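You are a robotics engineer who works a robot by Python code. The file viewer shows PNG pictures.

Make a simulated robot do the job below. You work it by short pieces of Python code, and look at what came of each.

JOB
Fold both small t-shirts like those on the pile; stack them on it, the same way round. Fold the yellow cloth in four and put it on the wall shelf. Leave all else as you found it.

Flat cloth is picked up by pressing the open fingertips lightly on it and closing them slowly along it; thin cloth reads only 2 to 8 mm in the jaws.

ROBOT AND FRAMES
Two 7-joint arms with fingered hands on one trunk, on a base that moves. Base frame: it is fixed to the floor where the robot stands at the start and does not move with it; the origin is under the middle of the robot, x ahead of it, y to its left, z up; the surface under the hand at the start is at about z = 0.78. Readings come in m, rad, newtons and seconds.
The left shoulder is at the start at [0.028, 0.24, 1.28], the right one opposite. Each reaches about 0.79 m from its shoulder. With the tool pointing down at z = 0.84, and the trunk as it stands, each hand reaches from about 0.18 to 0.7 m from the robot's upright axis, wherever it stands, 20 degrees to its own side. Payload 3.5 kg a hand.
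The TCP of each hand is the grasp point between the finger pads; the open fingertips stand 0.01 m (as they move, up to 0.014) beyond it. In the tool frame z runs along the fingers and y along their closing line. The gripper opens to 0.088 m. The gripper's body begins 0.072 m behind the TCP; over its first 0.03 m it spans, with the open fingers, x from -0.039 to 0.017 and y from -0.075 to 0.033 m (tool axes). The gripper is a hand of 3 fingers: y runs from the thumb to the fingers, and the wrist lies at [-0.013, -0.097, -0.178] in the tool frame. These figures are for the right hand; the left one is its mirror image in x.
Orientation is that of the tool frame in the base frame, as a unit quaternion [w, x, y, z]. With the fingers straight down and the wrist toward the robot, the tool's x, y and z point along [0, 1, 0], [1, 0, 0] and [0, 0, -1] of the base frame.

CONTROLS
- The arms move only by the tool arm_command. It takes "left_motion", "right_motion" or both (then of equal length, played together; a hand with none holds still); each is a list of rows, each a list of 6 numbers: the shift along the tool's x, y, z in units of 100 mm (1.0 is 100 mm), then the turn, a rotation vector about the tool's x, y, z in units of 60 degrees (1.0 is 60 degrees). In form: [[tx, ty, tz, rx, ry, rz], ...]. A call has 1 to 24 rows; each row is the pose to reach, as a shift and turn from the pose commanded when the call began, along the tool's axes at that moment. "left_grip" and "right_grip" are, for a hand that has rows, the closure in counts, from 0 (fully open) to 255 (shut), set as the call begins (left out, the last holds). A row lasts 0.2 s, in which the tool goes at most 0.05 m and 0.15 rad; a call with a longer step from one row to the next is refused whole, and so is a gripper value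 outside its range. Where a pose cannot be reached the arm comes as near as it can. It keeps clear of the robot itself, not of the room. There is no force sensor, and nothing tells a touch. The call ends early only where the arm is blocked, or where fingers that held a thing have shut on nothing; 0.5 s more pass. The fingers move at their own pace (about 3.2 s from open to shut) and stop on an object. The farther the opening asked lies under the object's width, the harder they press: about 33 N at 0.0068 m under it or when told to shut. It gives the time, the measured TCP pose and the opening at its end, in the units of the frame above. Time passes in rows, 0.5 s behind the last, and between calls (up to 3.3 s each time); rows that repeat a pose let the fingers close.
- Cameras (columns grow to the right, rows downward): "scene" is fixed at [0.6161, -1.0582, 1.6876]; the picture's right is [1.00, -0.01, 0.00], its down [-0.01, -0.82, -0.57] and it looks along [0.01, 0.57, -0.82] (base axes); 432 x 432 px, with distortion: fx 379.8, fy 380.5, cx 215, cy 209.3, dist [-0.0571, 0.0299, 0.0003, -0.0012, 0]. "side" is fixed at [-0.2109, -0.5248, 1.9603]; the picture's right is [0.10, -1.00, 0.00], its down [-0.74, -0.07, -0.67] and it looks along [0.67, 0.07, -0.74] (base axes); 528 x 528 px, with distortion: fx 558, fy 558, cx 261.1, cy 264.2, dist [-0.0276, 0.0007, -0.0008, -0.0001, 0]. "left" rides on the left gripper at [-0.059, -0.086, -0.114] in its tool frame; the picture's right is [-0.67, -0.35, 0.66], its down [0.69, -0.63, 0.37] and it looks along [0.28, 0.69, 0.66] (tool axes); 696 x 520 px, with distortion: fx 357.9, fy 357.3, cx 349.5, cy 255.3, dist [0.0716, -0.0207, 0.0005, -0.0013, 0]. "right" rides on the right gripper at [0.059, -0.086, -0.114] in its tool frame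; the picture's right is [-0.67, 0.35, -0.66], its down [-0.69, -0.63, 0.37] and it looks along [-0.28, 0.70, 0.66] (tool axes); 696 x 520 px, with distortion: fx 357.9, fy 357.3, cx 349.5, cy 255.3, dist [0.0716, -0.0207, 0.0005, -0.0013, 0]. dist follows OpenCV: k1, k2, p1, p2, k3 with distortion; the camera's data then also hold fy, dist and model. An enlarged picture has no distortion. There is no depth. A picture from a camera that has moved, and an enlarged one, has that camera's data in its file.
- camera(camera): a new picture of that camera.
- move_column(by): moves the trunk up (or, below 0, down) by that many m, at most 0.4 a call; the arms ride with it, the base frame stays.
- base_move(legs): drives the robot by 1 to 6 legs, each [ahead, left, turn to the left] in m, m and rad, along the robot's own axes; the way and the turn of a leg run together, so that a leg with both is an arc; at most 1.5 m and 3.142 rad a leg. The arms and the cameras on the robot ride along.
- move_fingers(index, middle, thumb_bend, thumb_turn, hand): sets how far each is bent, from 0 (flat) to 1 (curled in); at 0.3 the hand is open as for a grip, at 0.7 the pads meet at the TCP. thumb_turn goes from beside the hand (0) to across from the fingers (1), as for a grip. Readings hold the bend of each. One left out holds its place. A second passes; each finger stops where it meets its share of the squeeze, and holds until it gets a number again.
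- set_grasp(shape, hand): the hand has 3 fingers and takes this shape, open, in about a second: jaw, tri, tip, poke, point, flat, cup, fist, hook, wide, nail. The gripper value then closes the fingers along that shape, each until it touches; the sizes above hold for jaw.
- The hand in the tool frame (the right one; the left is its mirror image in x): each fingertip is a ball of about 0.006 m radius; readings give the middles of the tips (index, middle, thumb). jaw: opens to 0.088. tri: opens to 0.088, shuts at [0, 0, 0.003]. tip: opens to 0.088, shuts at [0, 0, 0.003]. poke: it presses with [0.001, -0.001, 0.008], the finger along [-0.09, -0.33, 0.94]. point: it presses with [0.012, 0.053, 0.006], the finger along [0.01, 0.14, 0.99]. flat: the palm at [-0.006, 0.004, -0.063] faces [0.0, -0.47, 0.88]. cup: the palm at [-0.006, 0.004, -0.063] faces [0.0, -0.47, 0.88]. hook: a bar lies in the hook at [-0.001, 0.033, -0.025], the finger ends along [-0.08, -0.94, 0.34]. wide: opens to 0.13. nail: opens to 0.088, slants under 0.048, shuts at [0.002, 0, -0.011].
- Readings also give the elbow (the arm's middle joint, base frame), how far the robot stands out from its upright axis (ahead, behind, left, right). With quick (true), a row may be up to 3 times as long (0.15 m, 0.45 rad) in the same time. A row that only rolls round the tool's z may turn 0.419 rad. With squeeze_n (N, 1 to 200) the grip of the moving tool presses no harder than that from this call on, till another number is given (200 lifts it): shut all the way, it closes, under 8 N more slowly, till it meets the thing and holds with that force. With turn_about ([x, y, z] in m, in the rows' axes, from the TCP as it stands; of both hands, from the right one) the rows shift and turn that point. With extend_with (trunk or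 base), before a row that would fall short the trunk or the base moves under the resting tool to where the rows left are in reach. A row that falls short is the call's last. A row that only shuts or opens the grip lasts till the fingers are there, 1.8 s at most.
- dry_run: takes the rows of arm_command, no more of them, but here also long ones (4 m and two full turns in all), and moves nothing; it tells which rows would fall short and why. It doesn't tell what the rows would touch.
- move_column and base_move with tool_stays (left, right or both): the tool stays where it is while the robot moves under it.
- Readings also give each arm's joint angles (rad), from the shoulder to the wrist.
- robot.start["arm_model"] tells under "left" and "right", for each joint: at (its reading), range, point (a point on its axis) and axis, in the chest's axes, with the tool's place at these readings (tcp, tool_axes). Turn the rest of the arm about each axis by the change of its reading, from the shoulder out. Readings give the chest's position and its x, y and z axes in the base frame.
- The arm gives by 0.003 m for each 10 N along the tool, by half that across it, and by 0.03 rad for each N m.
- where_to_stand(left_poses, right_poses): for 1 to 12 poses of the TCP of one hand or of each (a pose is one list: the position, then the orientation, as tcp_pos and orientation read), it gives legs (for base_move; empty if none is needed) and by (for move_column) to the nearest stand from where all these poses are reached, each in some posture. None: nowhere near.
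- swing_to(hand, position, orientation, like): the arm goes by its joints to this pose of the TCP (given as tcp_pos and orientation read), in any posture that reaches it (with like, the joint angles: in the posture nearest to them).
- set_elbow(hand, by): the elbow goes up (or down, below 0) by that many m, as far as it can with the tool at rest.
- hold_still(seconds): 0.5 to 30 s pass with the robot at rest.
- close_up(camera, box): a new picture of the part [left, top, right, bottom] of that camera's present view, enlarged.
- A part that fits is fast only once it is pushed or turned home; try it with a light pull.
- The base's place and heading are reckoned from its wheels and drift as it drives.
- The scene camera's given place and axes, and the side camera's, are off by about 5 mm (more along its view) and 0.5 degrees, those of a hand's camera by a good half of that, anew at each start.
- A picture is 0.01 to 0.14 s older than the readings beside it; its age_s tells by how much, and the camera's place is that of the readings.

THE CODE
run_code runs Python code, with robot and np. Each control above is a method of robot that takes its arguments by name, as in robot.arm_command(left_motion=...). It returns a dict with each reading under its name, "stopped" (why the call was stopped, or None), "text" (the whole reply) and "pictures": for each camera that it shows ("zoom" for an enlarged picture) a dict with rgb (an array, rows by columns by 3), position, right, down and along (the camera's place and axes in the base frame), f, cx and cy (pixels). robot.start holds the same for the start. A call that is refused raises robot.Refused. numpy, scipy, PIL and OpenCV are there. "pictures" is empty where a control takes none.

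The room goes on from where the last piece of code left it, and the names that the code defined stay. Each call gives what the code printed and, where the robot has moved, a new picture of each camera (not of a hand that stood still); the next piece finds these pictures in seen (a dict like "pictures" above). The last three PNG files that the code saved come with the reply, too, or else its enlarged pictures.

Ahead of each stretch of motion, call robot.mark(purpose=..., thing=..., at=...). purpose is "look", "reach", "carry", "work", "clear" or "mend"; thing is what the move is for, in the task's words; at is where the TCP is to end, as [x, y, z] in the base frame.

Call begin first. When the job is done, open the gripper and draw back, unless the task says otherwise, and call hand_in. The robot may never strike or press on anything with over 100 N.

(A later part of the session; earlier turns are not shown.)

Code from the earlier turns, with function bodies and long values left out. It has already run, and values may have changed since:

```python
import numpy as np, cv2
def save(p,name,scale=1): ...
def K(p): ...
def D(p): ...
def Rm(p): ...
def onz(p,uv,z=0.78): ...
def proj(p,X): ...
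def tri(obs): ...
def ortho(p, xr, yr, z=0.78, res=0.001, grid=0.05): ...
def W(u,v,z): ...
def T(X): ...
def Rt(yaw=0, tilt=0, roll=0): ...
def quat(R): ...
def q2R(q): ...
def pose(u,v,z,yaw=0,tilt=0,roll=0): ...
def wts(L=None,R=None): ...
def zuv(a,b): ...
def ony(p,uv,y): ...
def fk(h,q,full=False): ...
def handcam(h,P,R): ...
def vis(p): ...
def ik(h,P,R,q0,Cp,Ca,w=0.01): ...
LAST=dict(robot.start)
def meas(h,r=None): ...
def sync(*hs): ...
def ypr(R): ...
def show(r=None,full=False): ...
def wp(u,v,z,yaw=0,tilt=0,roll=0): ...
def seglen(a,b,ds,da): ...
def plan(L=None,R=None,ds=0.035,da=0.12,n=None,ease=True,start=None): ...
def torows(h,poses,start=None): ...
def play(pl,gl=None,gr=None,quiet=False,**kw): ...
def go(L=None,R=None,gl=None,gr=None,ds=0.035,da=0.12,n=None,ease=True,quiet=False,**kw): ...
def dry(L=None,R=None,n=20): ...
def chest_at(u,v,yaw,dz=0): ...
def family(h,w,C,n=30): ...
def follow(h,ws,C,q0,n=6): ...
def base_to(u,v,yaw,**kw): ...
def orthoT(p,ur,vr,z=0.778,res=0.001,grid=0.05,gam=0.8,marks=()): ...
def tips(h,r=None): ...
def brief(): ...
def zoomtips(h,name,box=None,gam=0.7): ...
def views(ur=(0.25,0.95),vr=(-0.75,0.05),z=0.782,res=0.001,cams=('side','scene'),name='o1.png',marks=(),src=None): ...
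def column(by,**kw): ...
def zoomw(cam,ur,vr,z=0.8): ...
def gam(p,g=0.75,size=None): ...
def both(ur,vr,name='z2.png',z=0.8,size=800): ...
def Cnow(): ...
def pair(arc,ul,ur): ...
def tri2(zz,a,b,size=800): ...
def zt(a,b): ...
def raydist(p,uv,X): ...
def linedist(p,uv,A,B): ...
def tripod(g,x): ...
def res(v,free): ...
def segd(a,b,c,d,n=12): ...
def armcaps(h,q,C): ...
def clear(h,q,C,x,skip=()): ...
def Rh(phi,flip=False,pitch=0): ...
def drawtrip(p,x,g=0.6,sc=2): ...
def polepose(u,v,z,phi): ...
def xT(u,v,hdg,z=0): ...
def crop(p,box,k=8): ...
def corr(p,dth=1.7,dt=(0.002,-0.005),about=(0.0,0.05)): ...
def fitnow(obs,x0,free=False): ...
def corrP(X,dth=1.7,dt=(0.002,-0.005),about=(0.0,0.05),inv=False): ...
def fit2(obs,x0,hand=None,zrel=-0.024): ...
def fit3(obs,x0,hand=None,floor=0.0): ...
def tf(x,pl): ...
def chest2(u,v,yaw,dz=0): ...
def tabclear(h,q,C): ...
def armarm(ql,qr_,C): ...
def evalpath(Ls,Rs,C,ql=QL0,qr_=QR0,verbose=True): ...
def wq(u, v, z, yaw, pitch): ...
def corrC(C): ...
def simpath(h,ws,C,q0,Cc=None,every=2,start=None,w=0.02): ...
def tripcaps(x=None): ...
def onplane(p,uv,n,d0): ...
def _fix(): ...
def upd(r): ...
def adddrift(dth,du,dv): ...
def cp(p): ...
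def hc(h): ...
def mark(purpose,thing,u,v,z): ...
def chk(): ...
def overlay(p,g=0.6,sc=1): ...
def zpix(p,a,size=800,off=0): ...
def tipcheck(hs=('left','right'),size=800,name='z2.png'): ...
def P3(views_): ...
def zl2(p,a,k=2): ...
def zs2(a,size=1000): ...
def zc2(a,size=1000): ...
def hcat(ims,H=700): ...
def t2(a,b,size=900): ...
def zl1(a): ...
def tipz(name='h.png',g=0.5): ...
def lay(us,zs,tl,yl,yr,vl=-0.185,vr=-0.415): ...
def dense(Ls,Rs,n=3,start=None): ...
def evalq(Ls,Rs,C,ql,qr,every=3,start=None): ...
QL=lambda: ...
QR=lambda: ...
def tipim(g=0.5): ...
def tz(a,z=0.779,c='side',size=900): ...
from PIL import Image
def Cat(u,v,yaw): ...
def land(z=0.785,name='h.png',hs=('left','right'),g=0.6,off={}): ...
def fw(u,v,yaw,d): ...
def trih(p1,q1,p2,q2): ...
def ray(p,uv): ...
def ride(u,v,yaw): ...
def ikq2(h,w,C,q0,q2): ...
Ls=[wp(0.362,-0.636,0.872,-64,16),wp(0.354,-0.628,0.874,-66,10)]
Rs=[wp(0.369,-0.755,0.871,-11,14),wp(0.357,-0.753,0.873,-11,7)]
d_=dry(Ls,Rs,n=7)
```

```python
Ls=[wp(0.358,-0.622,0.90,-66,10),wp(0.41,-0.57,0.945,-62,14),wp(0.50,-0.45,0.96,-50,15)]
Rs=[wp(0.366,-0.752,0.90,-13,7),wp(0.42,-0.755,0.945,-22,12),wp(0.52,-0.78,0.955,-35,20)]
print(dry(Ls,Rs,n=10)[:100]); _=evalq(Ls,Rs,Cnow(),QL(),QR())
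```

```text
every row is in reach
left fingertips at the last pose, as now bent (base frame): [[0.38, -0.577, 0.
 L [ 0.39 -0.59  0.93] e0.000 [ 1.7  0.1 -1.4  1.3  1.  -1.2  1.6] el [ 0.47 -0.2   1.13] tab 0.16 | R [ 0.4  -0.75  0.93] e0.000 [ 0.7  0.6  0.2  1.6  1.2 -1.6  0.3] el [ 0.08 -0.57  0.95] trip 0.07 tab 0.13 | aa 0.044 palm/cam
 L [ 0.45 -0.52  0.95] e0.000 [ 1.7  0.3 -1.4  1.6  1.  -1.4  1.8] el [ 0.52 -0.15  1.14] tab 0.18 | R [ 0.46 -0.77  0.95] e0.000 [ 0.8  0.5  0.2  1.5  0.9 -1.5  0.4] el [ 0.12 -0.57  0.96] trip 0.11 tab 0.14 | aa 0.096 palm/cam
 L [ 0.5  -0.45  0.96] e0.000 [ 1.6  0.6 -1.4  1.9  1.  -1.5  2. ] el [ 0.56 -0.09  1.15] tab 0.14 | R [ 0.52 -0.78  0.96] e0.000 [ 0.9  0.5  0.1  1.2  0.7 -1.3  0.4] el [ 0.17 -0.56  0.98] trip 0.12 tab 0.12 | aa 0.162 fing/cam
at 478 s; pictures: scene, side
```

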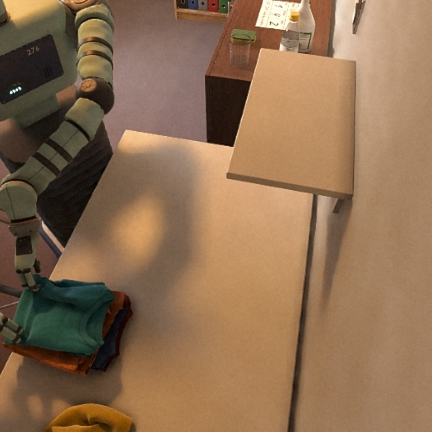

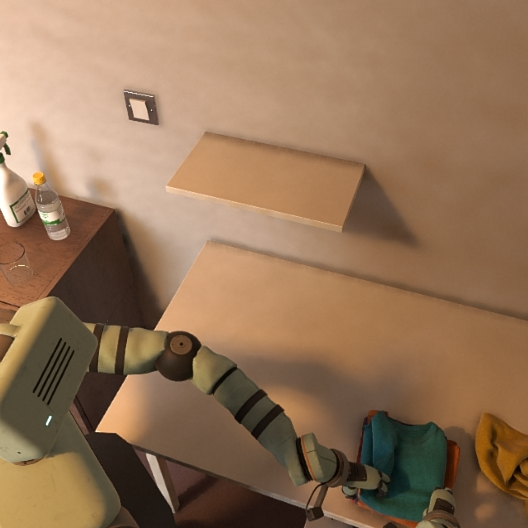

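```python
Ls=[wp(0.358,-0.622,0.90,-66,10),wp(0.41,-0.56,0.94,-62,14),wp(0.46,-0.47,0.94,-58,15)]
Rs=[wp(0.366,-0.752,0.90,-13,7),wp(0.42,-0.775,0.945,-22,12),wp(0.49,-0.82,0.95,-32,20)]
r=go(Ls,Rs); chk()
zz=both((0.33,0.60),(-0.81,-0.56),z=0.85,size=950)
```

```text
t 479.7 stopped: None
  left uvz [ 0.4594 -0.4689  0.9416] ypr [-58.1  14.8   0.1] w 0.0374 cmd-meas [ 0.0006 -0.0011 -0.0016] elbow [ 0.55 -0.1   1.14] q [1.62, 0.51, -1.45, 1.85, 0.97, -1.43, 1.92]
  right uvz [ 0.4899 -0.8205  0.9506] ypr [-32.   20.1   0. ] w 0.0374 cmd-meas [ 0.0001  0.0005 -0.0006] elbow [ 0.15 -0.58  0.98] q [0.92, 0.53, 0.16, 1.18, 0.81, -1.22, 0.23]
  base [ 0.091 -0.118] -33.6 chest [ 0.106 -0.126  1.145] out [0.76, 0.26, 0.32, 0.44] trunk [-0.223, 0.231]
trip R (np.float64(0.115), 'upper5') L (np.float64(0.414), 'cam5') tab 0.153 0.133 aa (np.float64(0.1763966872445157), 'cam/upper')
at 480 s; pictures: scene, right, left, side, z2.png
```

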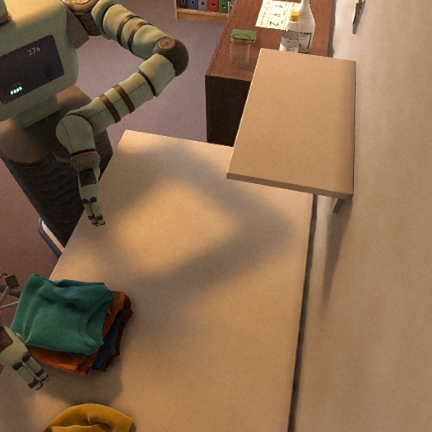

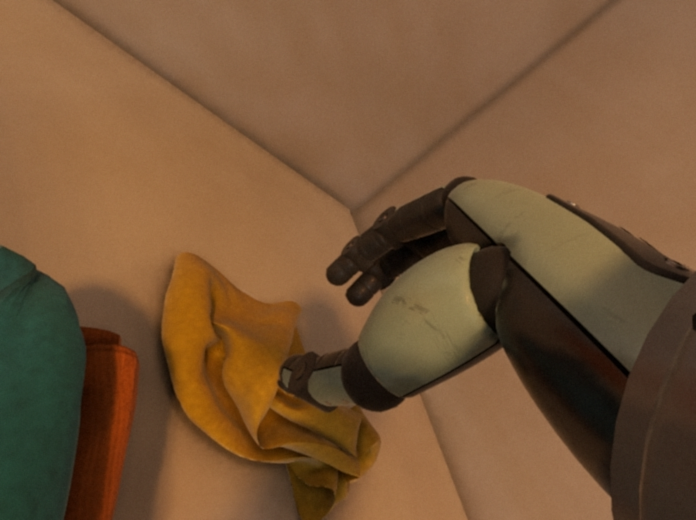

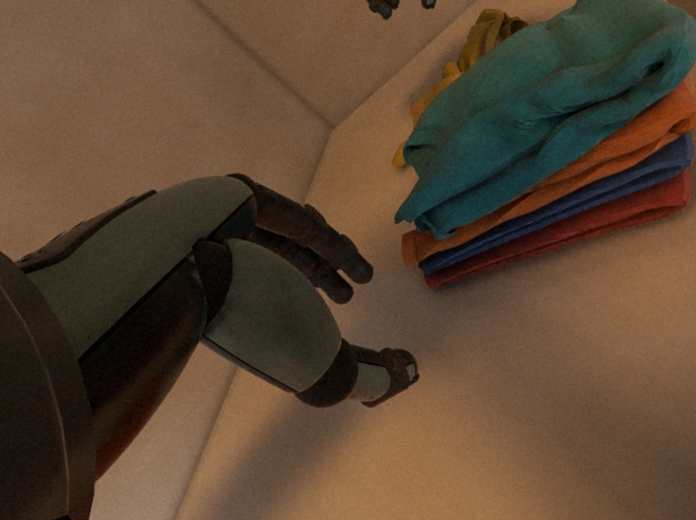

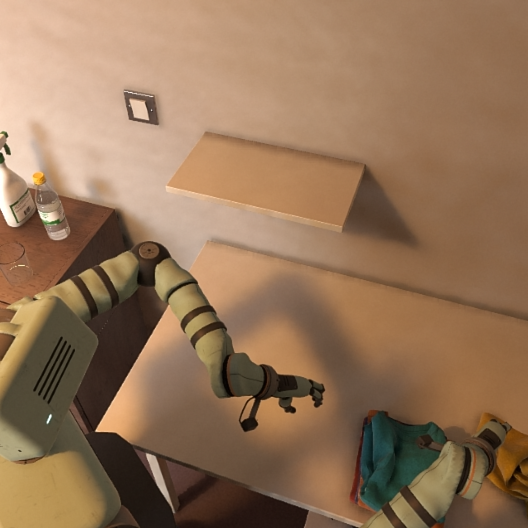

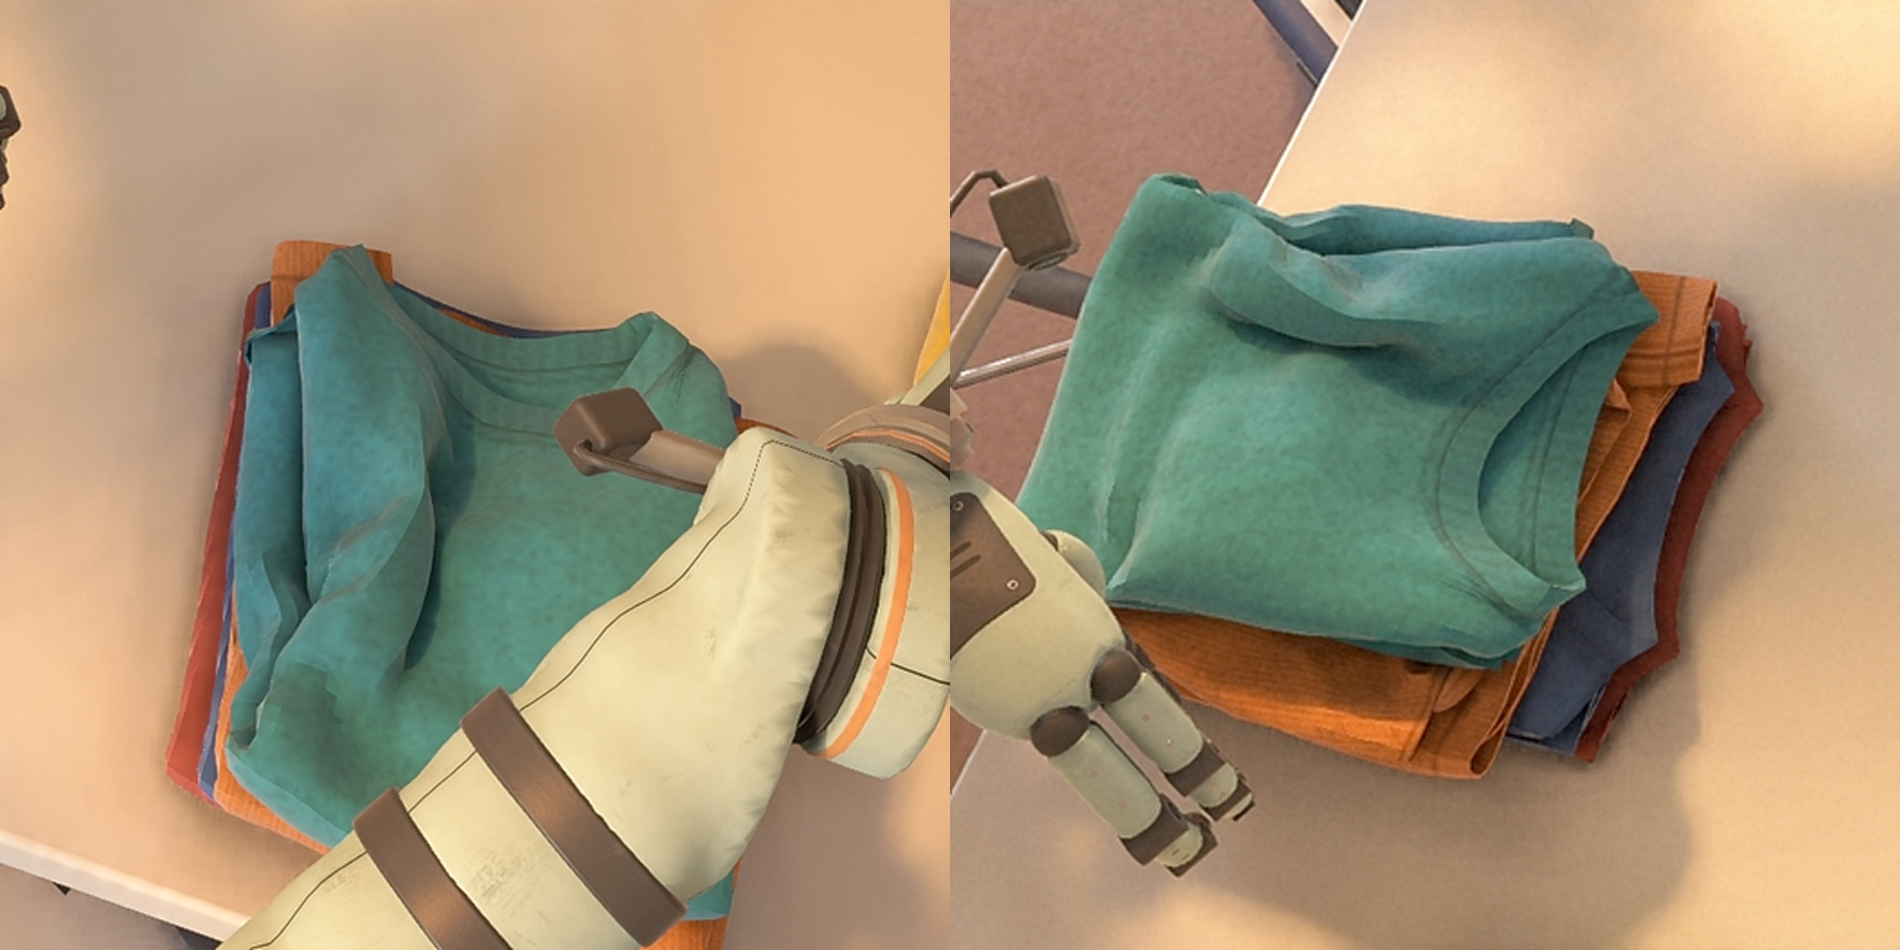

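```python
r=robot.close_up(camera='left',box=[385,0,696,311]); pz=cp(r['pictures']['zoom']); Image.fromarray(gam(pz,0.55,size=1000)).save('h.png')
for nm,a,b in [('neck tip L',(360,245),(1657,322)),('neck tip R',(652,314),(1584,587)),('shoulder L',(296,290),(1592,240)),('hem L',(250,335),(1578,220)),('ridge',(415,497),(1365,298)),('fold L',(235,742),(1172,177)),('ridge end',(308,600),(1250,222))]: print(nm,t2(a,b,950))
z3=both((0.48,0.58),(-0.80,-0.60),z=0.84,size=950,name='z3.png')
```

```text
neck tip L ([0.549, -0.621, 0.859], 0.0004)
neck tip R ([0.559, -0.724, 0.857], 0.0026)
shoulder L ([0.517, -0.601, 0.872], 0.0008)
hem L ([0.502, -0.589, 0.858], 0.001)
ridge ([0.447, -0.65, 0.888], 0.0043)
fold L ([0.348, -0.614, 0.88], 0.0)
ridge end ([0.395, -0.628, 0.894], 0.0015)
at 480 s; pictures: h.png, z3.png
```

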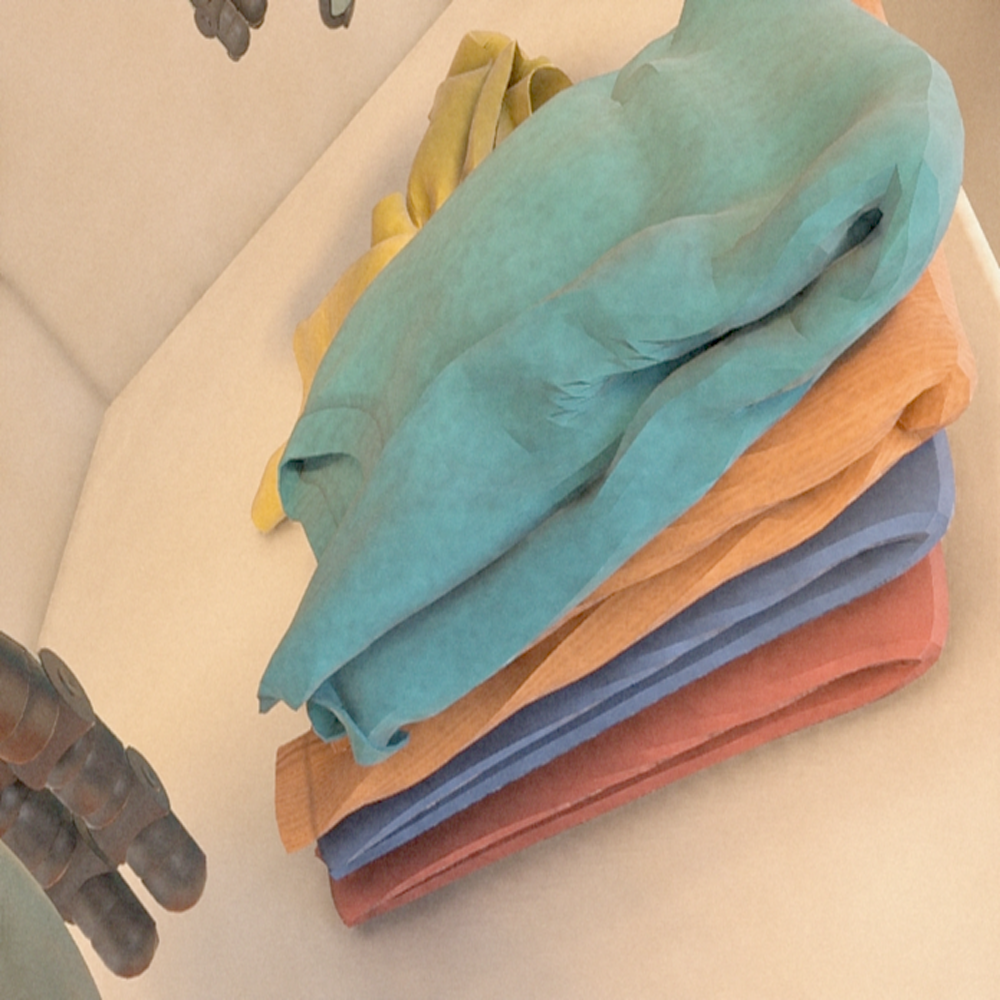

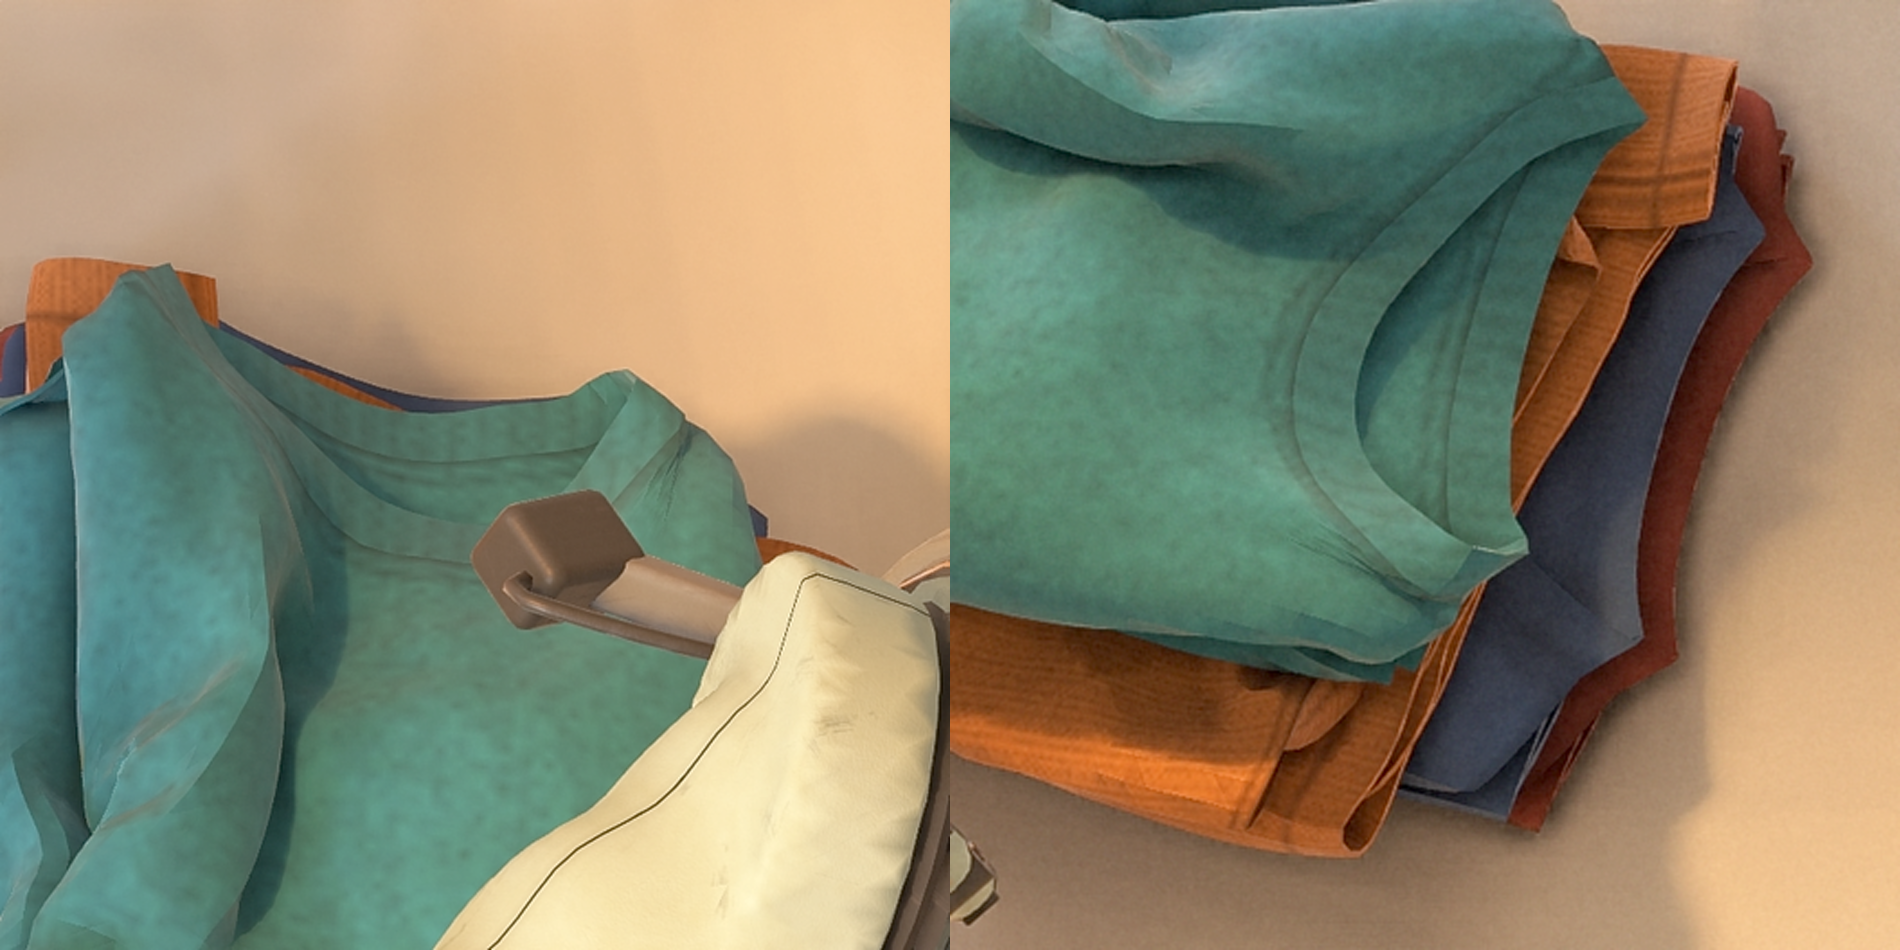

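```python
mark('work','green t-shirt',0.425,-0.595,0.878)
Ls=[wp(0.432,-0.60,0.925,-72,2),wp(0.428,-0.619,0.905,-75,-2),wp(0.428,-0.617,0.879,-75,-2)]
print(dry(Ls,None,n=10)[:100])
r=go(Ls,None,ds=0.025); brief(); print(tips('left').round(3))
zz=both((0.33,0.60),(-0.81,-0.56),z=0.85,size=950)
```

```text
left hand would fall short: row 9, 10 (row 9: the arm would meet the robot's body; short by 0.01 m a
t 482.3 stopped: None
  left uvz [ 0.4274 -0.6155  0.8969] ypr [-74.7  -1.7   0. ] w 0.0374 cmd-meas [ 0.0006 -0.0015 -0.0179] elbow [ 0.41 -0.24  1.12] q [1.73, -0.14, -1.4, 0.6, 1.59, -0.99, 0.73]
  right uvz [ 0.4895 -0.8203  0.9505] ypr [-31.9  20.1  -0.1] w 0.0374 cmd-meas [ 0.0005  0.0003 -0.0005] elbow [ 0.14 -0.57  0.98] q [0.92, 0.53, 0.16, 1.19, 0.8, -1.22, 0.23]
  base [ 0.091 -0.118] -33.6 chest [ 0.105 -0.127  1.146] out [0.76, 0.26, 0.32, 0.44] trunk [-0.223, 0.231]
l z 0.8969 d 0.0179 w 0.0374 tips [[0.0244, 0.003], [0.0241, 0.0036], [-0.0244, 0.0024]] | r z 0.9505 d 0.0005 w 0.0374 tips [[0.0238, 0.0033], [0.0242, 0.0034], [-0.0252, 0.003]]
[[ 0.429 -0.64   0.893]
 [ 0.444 -0.636  0.893]
 [ 0.421 -0.592  0.895]]
at 482 s; pictures: scene, left, side, z2.png
```

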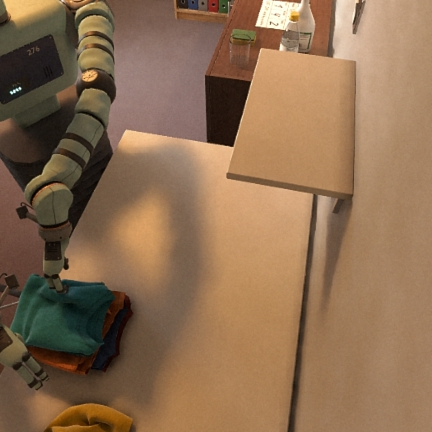

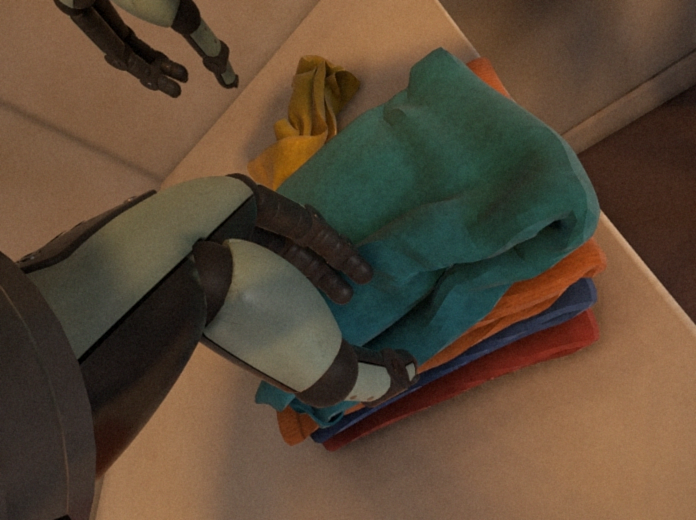

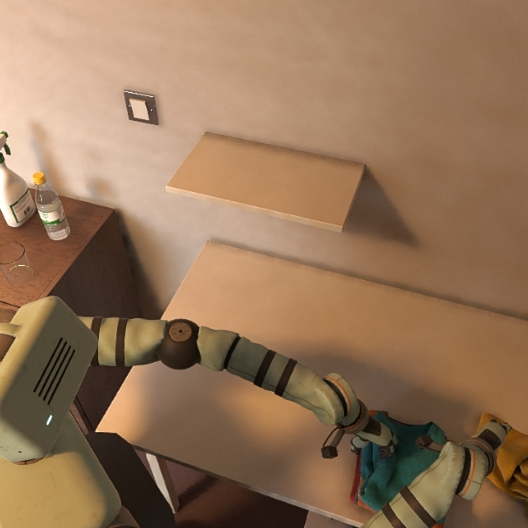

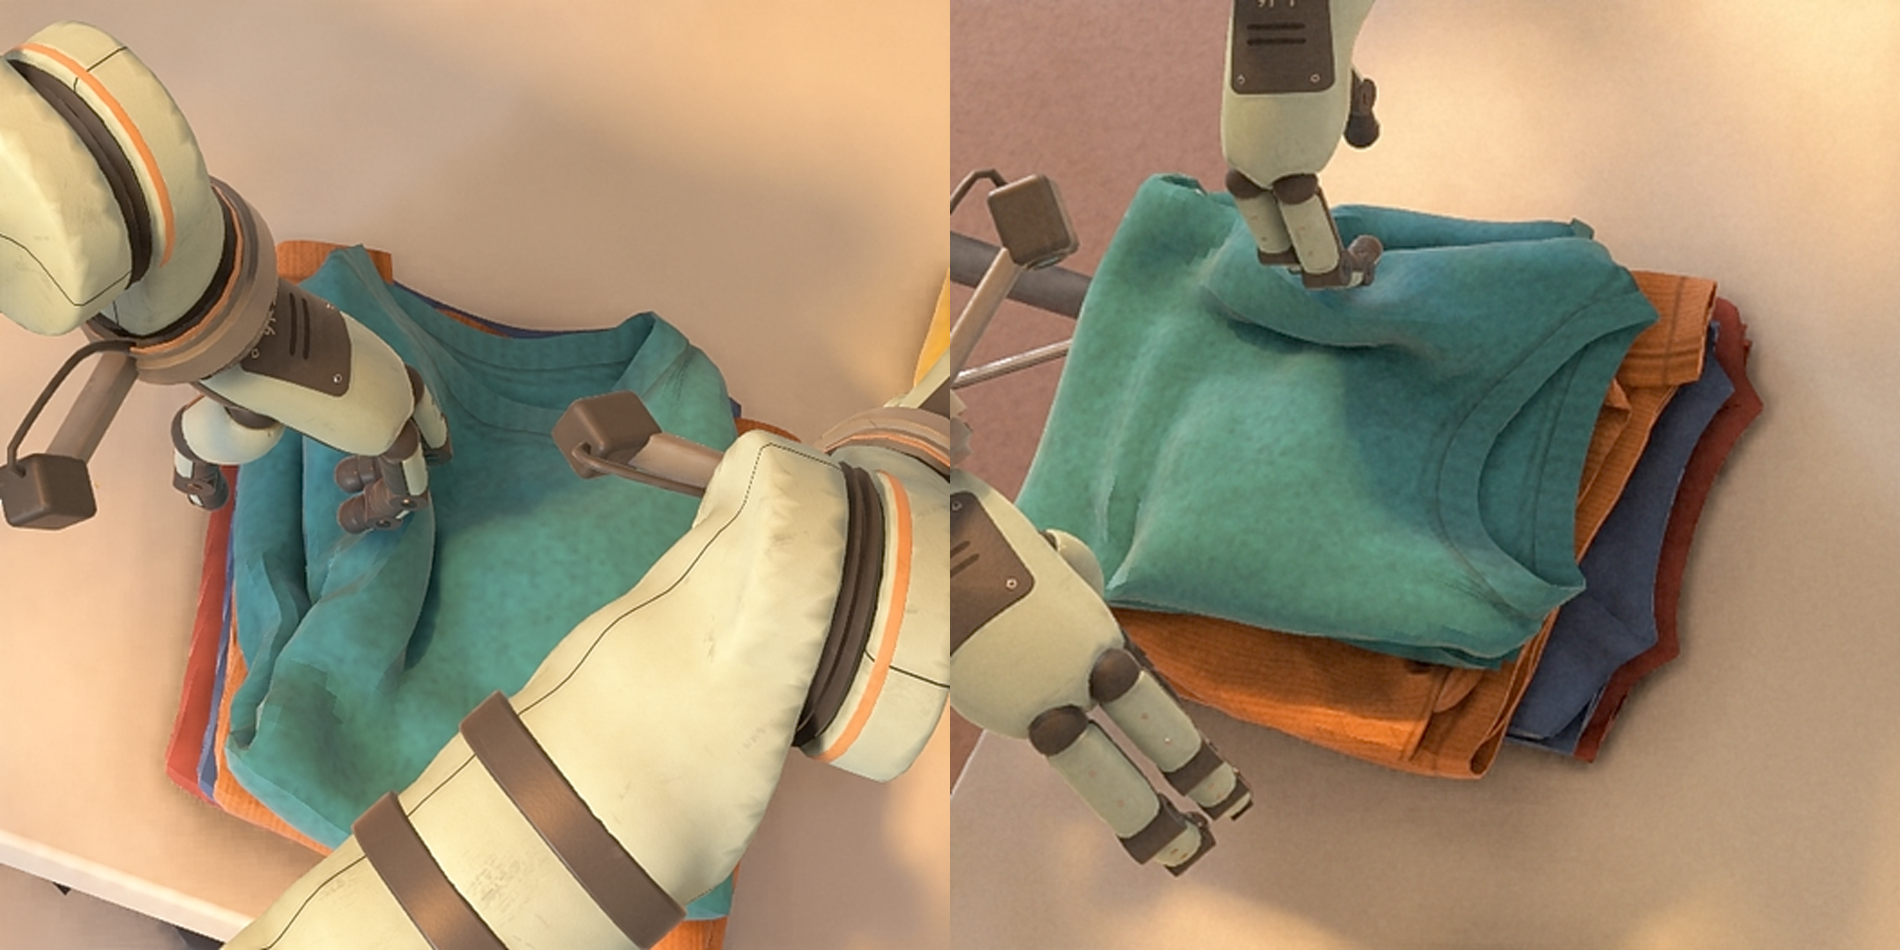

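```python
sync('left')
Ls=[wp(0.427,-0.612,0.877,-75,7),wp(0.425,-0.590,0.874,-75,7)]
d_=dry(Ls,None,n=6); print(d_[:100])
if d_.startswith('every'):
    r=go(Ls,None,n=6); brief(); print(tips('left').round(3))
    zz=both((0.33,0.60),(-0.81,-0.56),z=0.85,size=950)
```

```text
every row is in reach
left fingertips at the last pose, as now bent (base frame): [[0.263, -0.695, 0
t 484.4 stopped: None
  left uvz [ 0.4252 -0.5899  0.8745] ypr [-75.    6.8   0.2] w 0.0374 cmd-meas [-0.0002 -0.0001 -0.0005] elbow [ 0.47 -0.2   1.12] q [1.68, 0.08, -1.55, 1.06, 1.19, -0.84, 1.17]
  right uvz [ 0.4894 -0.8201  0.9504] ypr [-31.9  20.1  -0.1] w 0.0374 cmd-meas [ 0.0006  0.0001 -0.0004] elbow [ 0.14 -0.57  0.98] q [0.92, 0.53, 0.16, 1.19, 0.8, -1.22, 0.23]
  base [ 0.091 -0.118] -33.6 chest [ 0.106 -0.127  1.146] out [0.76, 0.26, 0.31, 0.44] trunk [-0.223, 0.231]
l z 0.8745 d 0.0005 w 0.0374 tips [[0.0244, 0.003], [0.0241, 0.0036], [-0.0244, 0.0024]] | r z 0.9504 d 0.0004 w 0.0374 tips [[0.0238, 0.0033], [0.0242, 0.0034], [-0.0252, 0.003]]
[[ 0.427 -0.615  0.874]
 [ 0.442 -0.611  0.874]
 [ 0.419 -0.567  0.869]]
at 484 s; pictures: scene, left, side, z2.png
```

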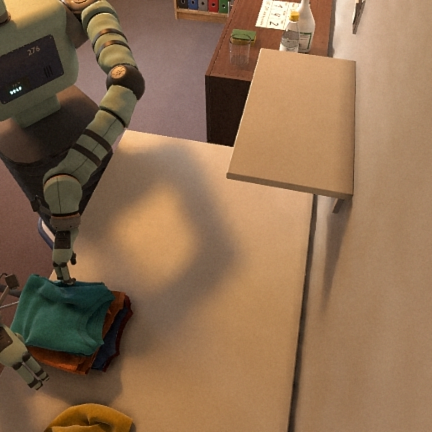

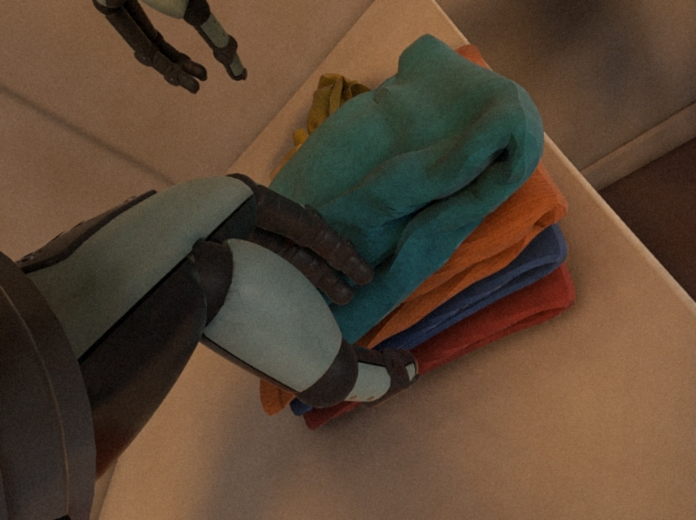

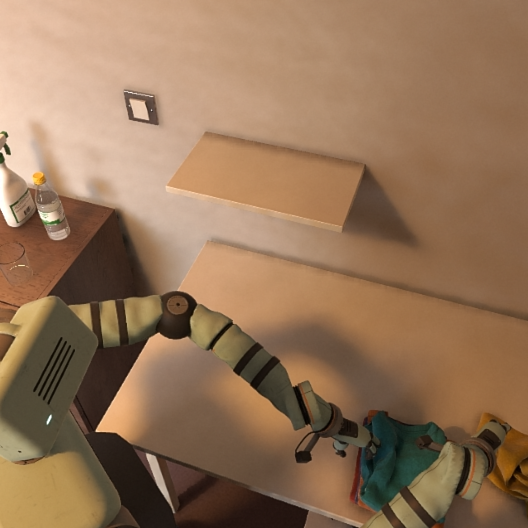

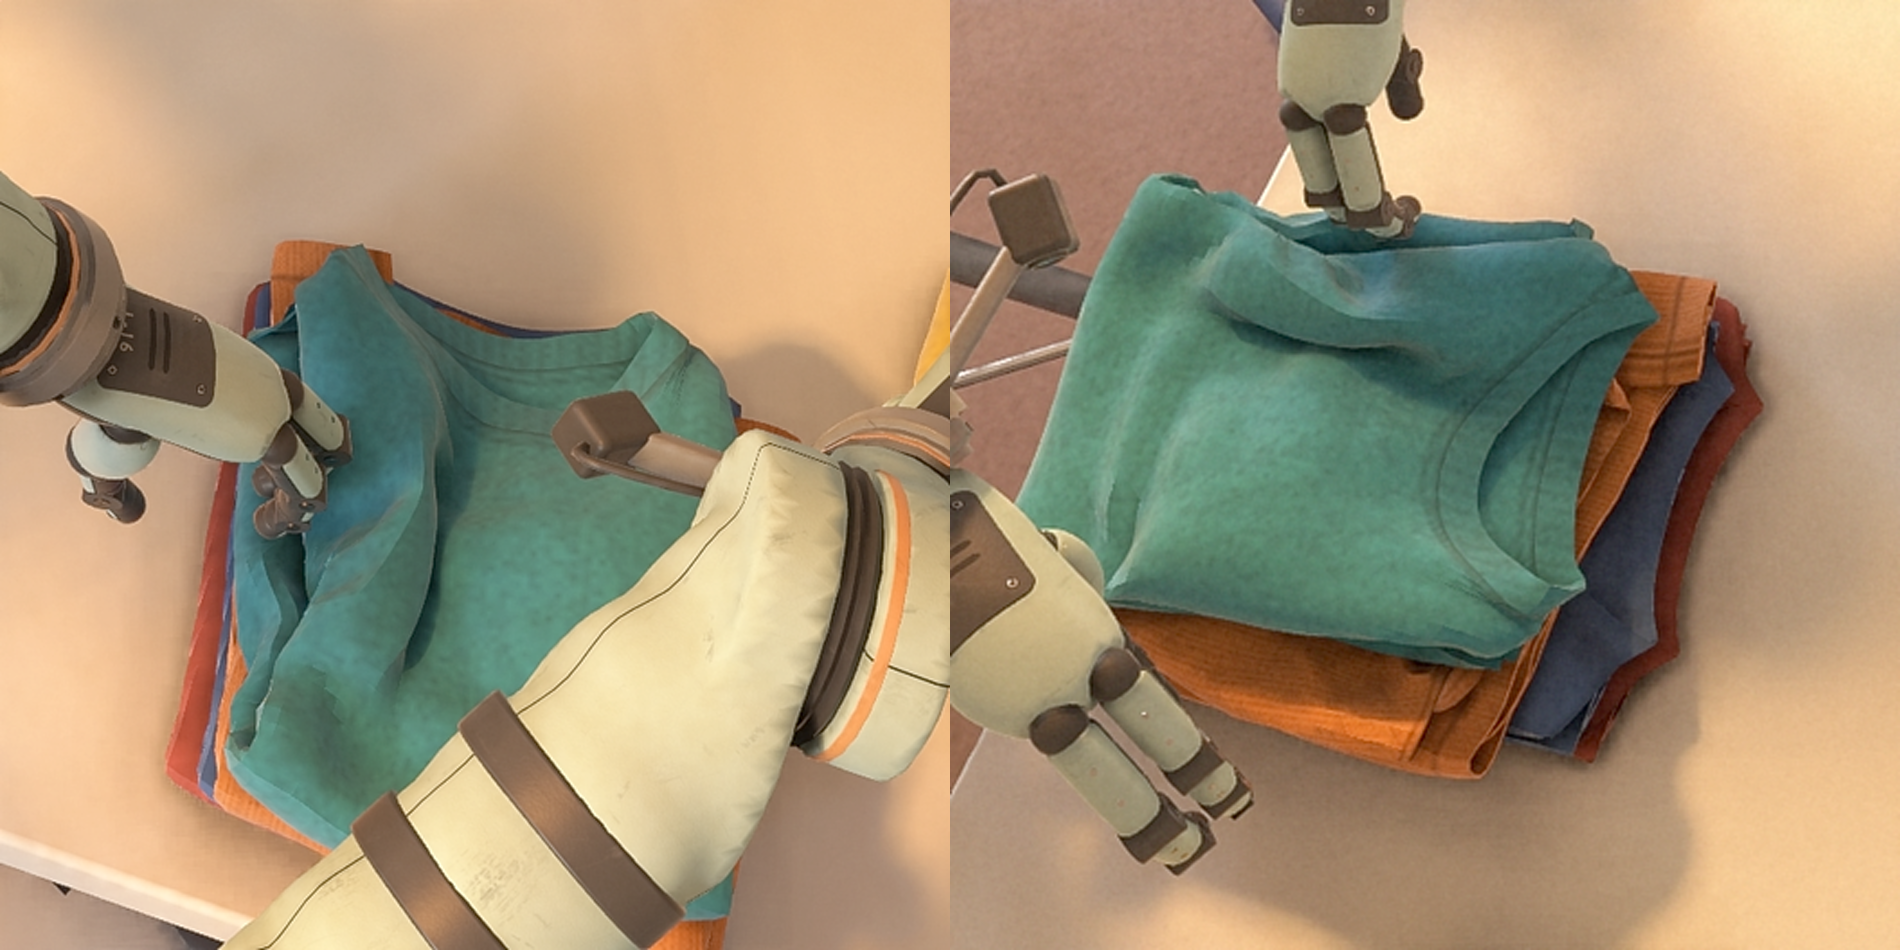

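```python
mark('clear','green t-shirt',0.50,-0.44,0.92)
r=go([wp(0.428,-0.580,0.898,-75,8),wp(0.50,-0.44,0.925,-55,12)],None); chk()
r=robot.close_up(camera='right',box=[130,230,420,520]); pz=cp(r['pictures']['zoom']); Image.fromarray(gam(pz,0.55,size=1000)).save('h.png')
r=robot.close_up(camera='left',box=[400,0,696,296]); pz2=cp(r['pictures']['zoom']); Image.fromarray(gam(pz2,0.55,size=1000)).save('h2.png')
```

```text
t 486.3 stopped: None
  left uvz [ 0.5007 -0.4399  0.9253] ypr [-55.3  11.9  -0. ] w 0.0374 cmd-meas [-0.0007 -0.0001 -0.0003] elbow [ 0.56 -0.08  1.16] q [1.66, 0.62, -1.56, 1.86, 0.99, -1.3, 1.92]
  right uvz [ 0.4895 -0.8202  0.9502] ypr [-31.9  20.1  -0.1] w 0.0374 cmd-meas [ 0.0005  0.0002 -0.0002] elbow [ 0.14 -0.57  0.99] q [0.91, 0.53, 0.16, 1.18, 0.81, -1.21, 0.23]
  base [ 0.091 -0.118] -33.6 chest [ 0.106 -0.126  1.146] out [0.76, 0.26, 0.35, 0.44] trunk [-0.223, 0.231]
trip R (np.float64(0.114), 'upper5') L (np.float64(0.46), 'cam5') tab 0.140 0.132 aa (np.float64(0.219075083119811), 'cam/fore')
at 486 s; pictures: scene, left, side, h.png, h2.png
```

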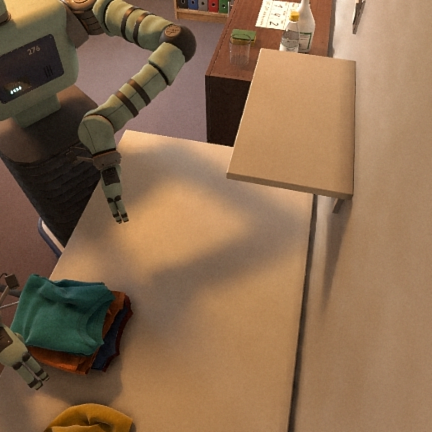

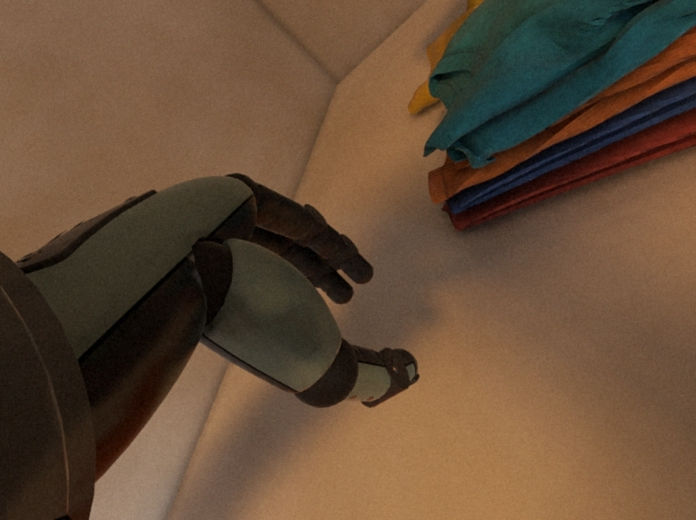

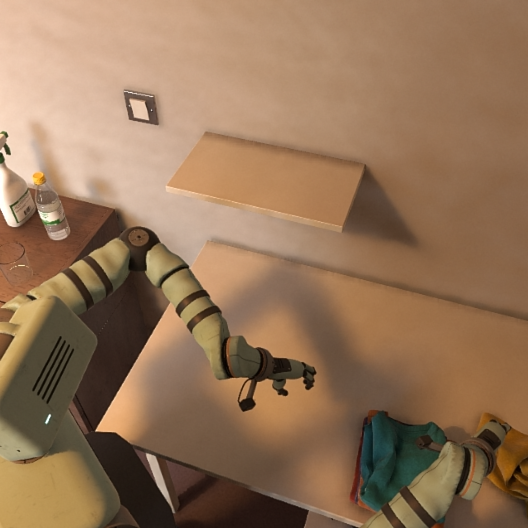

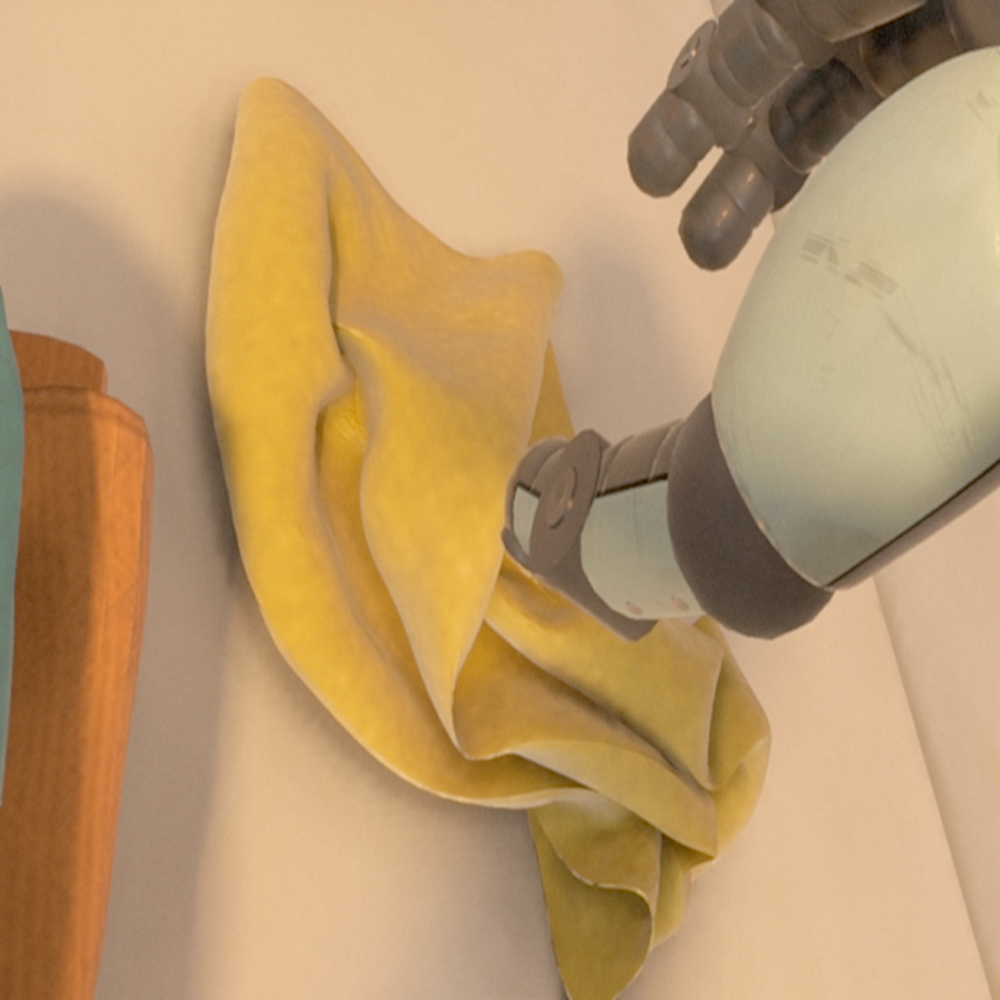

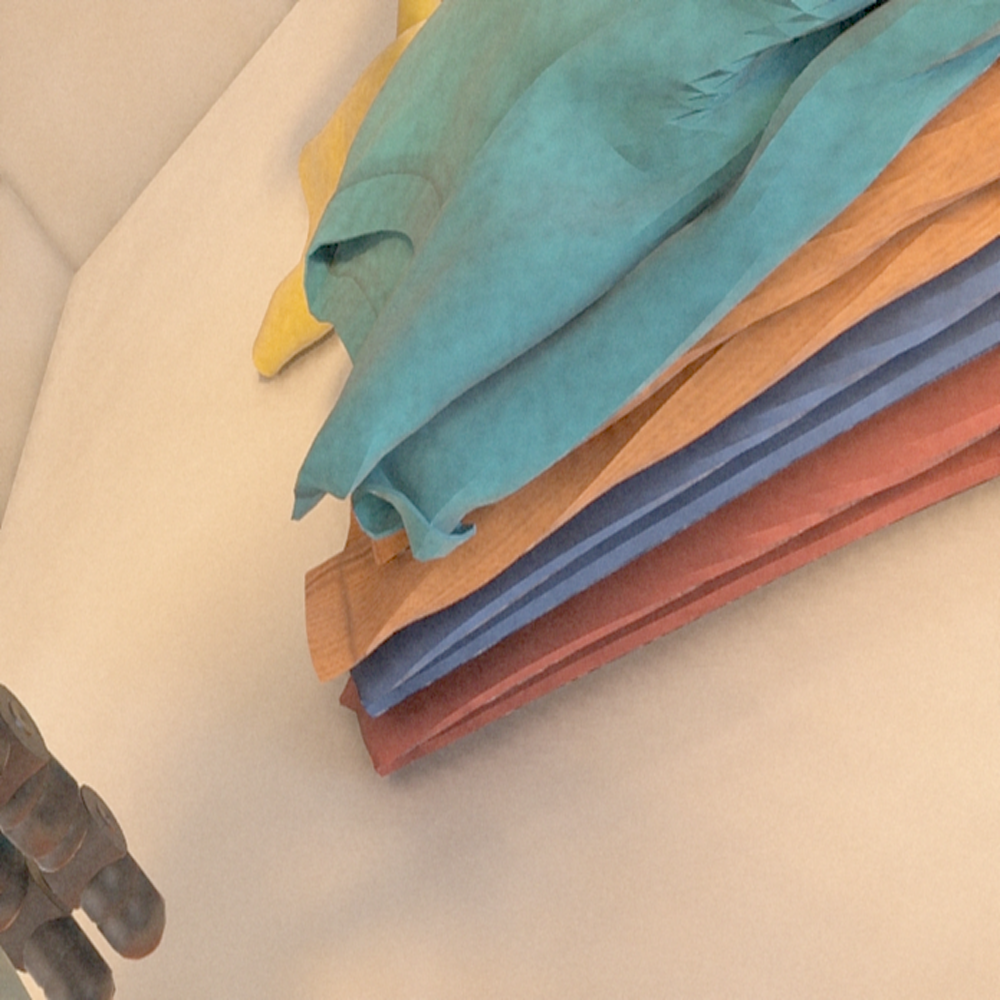

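```python
ims=[]
for box in ([240,270,340,370],[240,400,400,520]):
    r=robot.close_up(camera='right',box=box); ims.append(gam(cp(r['pictures']['zoom']),0.6,size=900)); print(ims[-1].shape)
Image.fromarray(np.hstack(ims)).save('h.png')
r=robot.close_up(camera='scene',box=[30,380,150,432]); a=np.asarray(r['pictures']['zoom']['rgb']); print(a.shape); Image.fromarray(gam(r['pictures']['zoom'],0.7,size=900)).save('z2.png')
Image.fromarray(np.asarray(robot.start['pictures']['side']['rgb'])[380:528,440:528]).resize((88*6,148*6),Image.LANCZOS).save('z3.png')
pr_=hc('right')
for q in [(185,253),(290,303),(263,446),(300,520),(378,440),(165,330),(255,460),(320,485)]: print(q,T(onz(pr_,q,0.785)).round(3),T(onz(pr_,q,0.81)).round(3))
```

```text
(900, 900, 3)
(900, 900, 3)
(432, 432, 3)
(185, 253) [ 0.666 -0.853  0.785] [ 0.641 -0.838  0.81 ]
(290, 303) [ 0.646 -0.981  0.785] [ 0.622 -0.953  0.81 ]
(263, 446) [ 0.495 -0.919  0.785] [ 0.487 -0.897  0.81 ]
(300, 520) [ 0.443 -0.947  0.785] [ 0.441 -0.922  0.81 ]
(378, 440) [ 0.494 -1.079  0.785] [ 0.487 -1.041  0.81 ]
(165, 330) [ 0.581 -0.838  0.785] [ 0.564 -0.824  0.81 ]
(255, 460) [ 0.485 -0.91   0.785] [ 0.479 -0.889  0.81 ]
(320, 485) [ 0.463 -0.975  0.785] [ 0.458 -0.947  0.81 ]
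at 486 s; pictures: h.png, z2.png, z3.png
```

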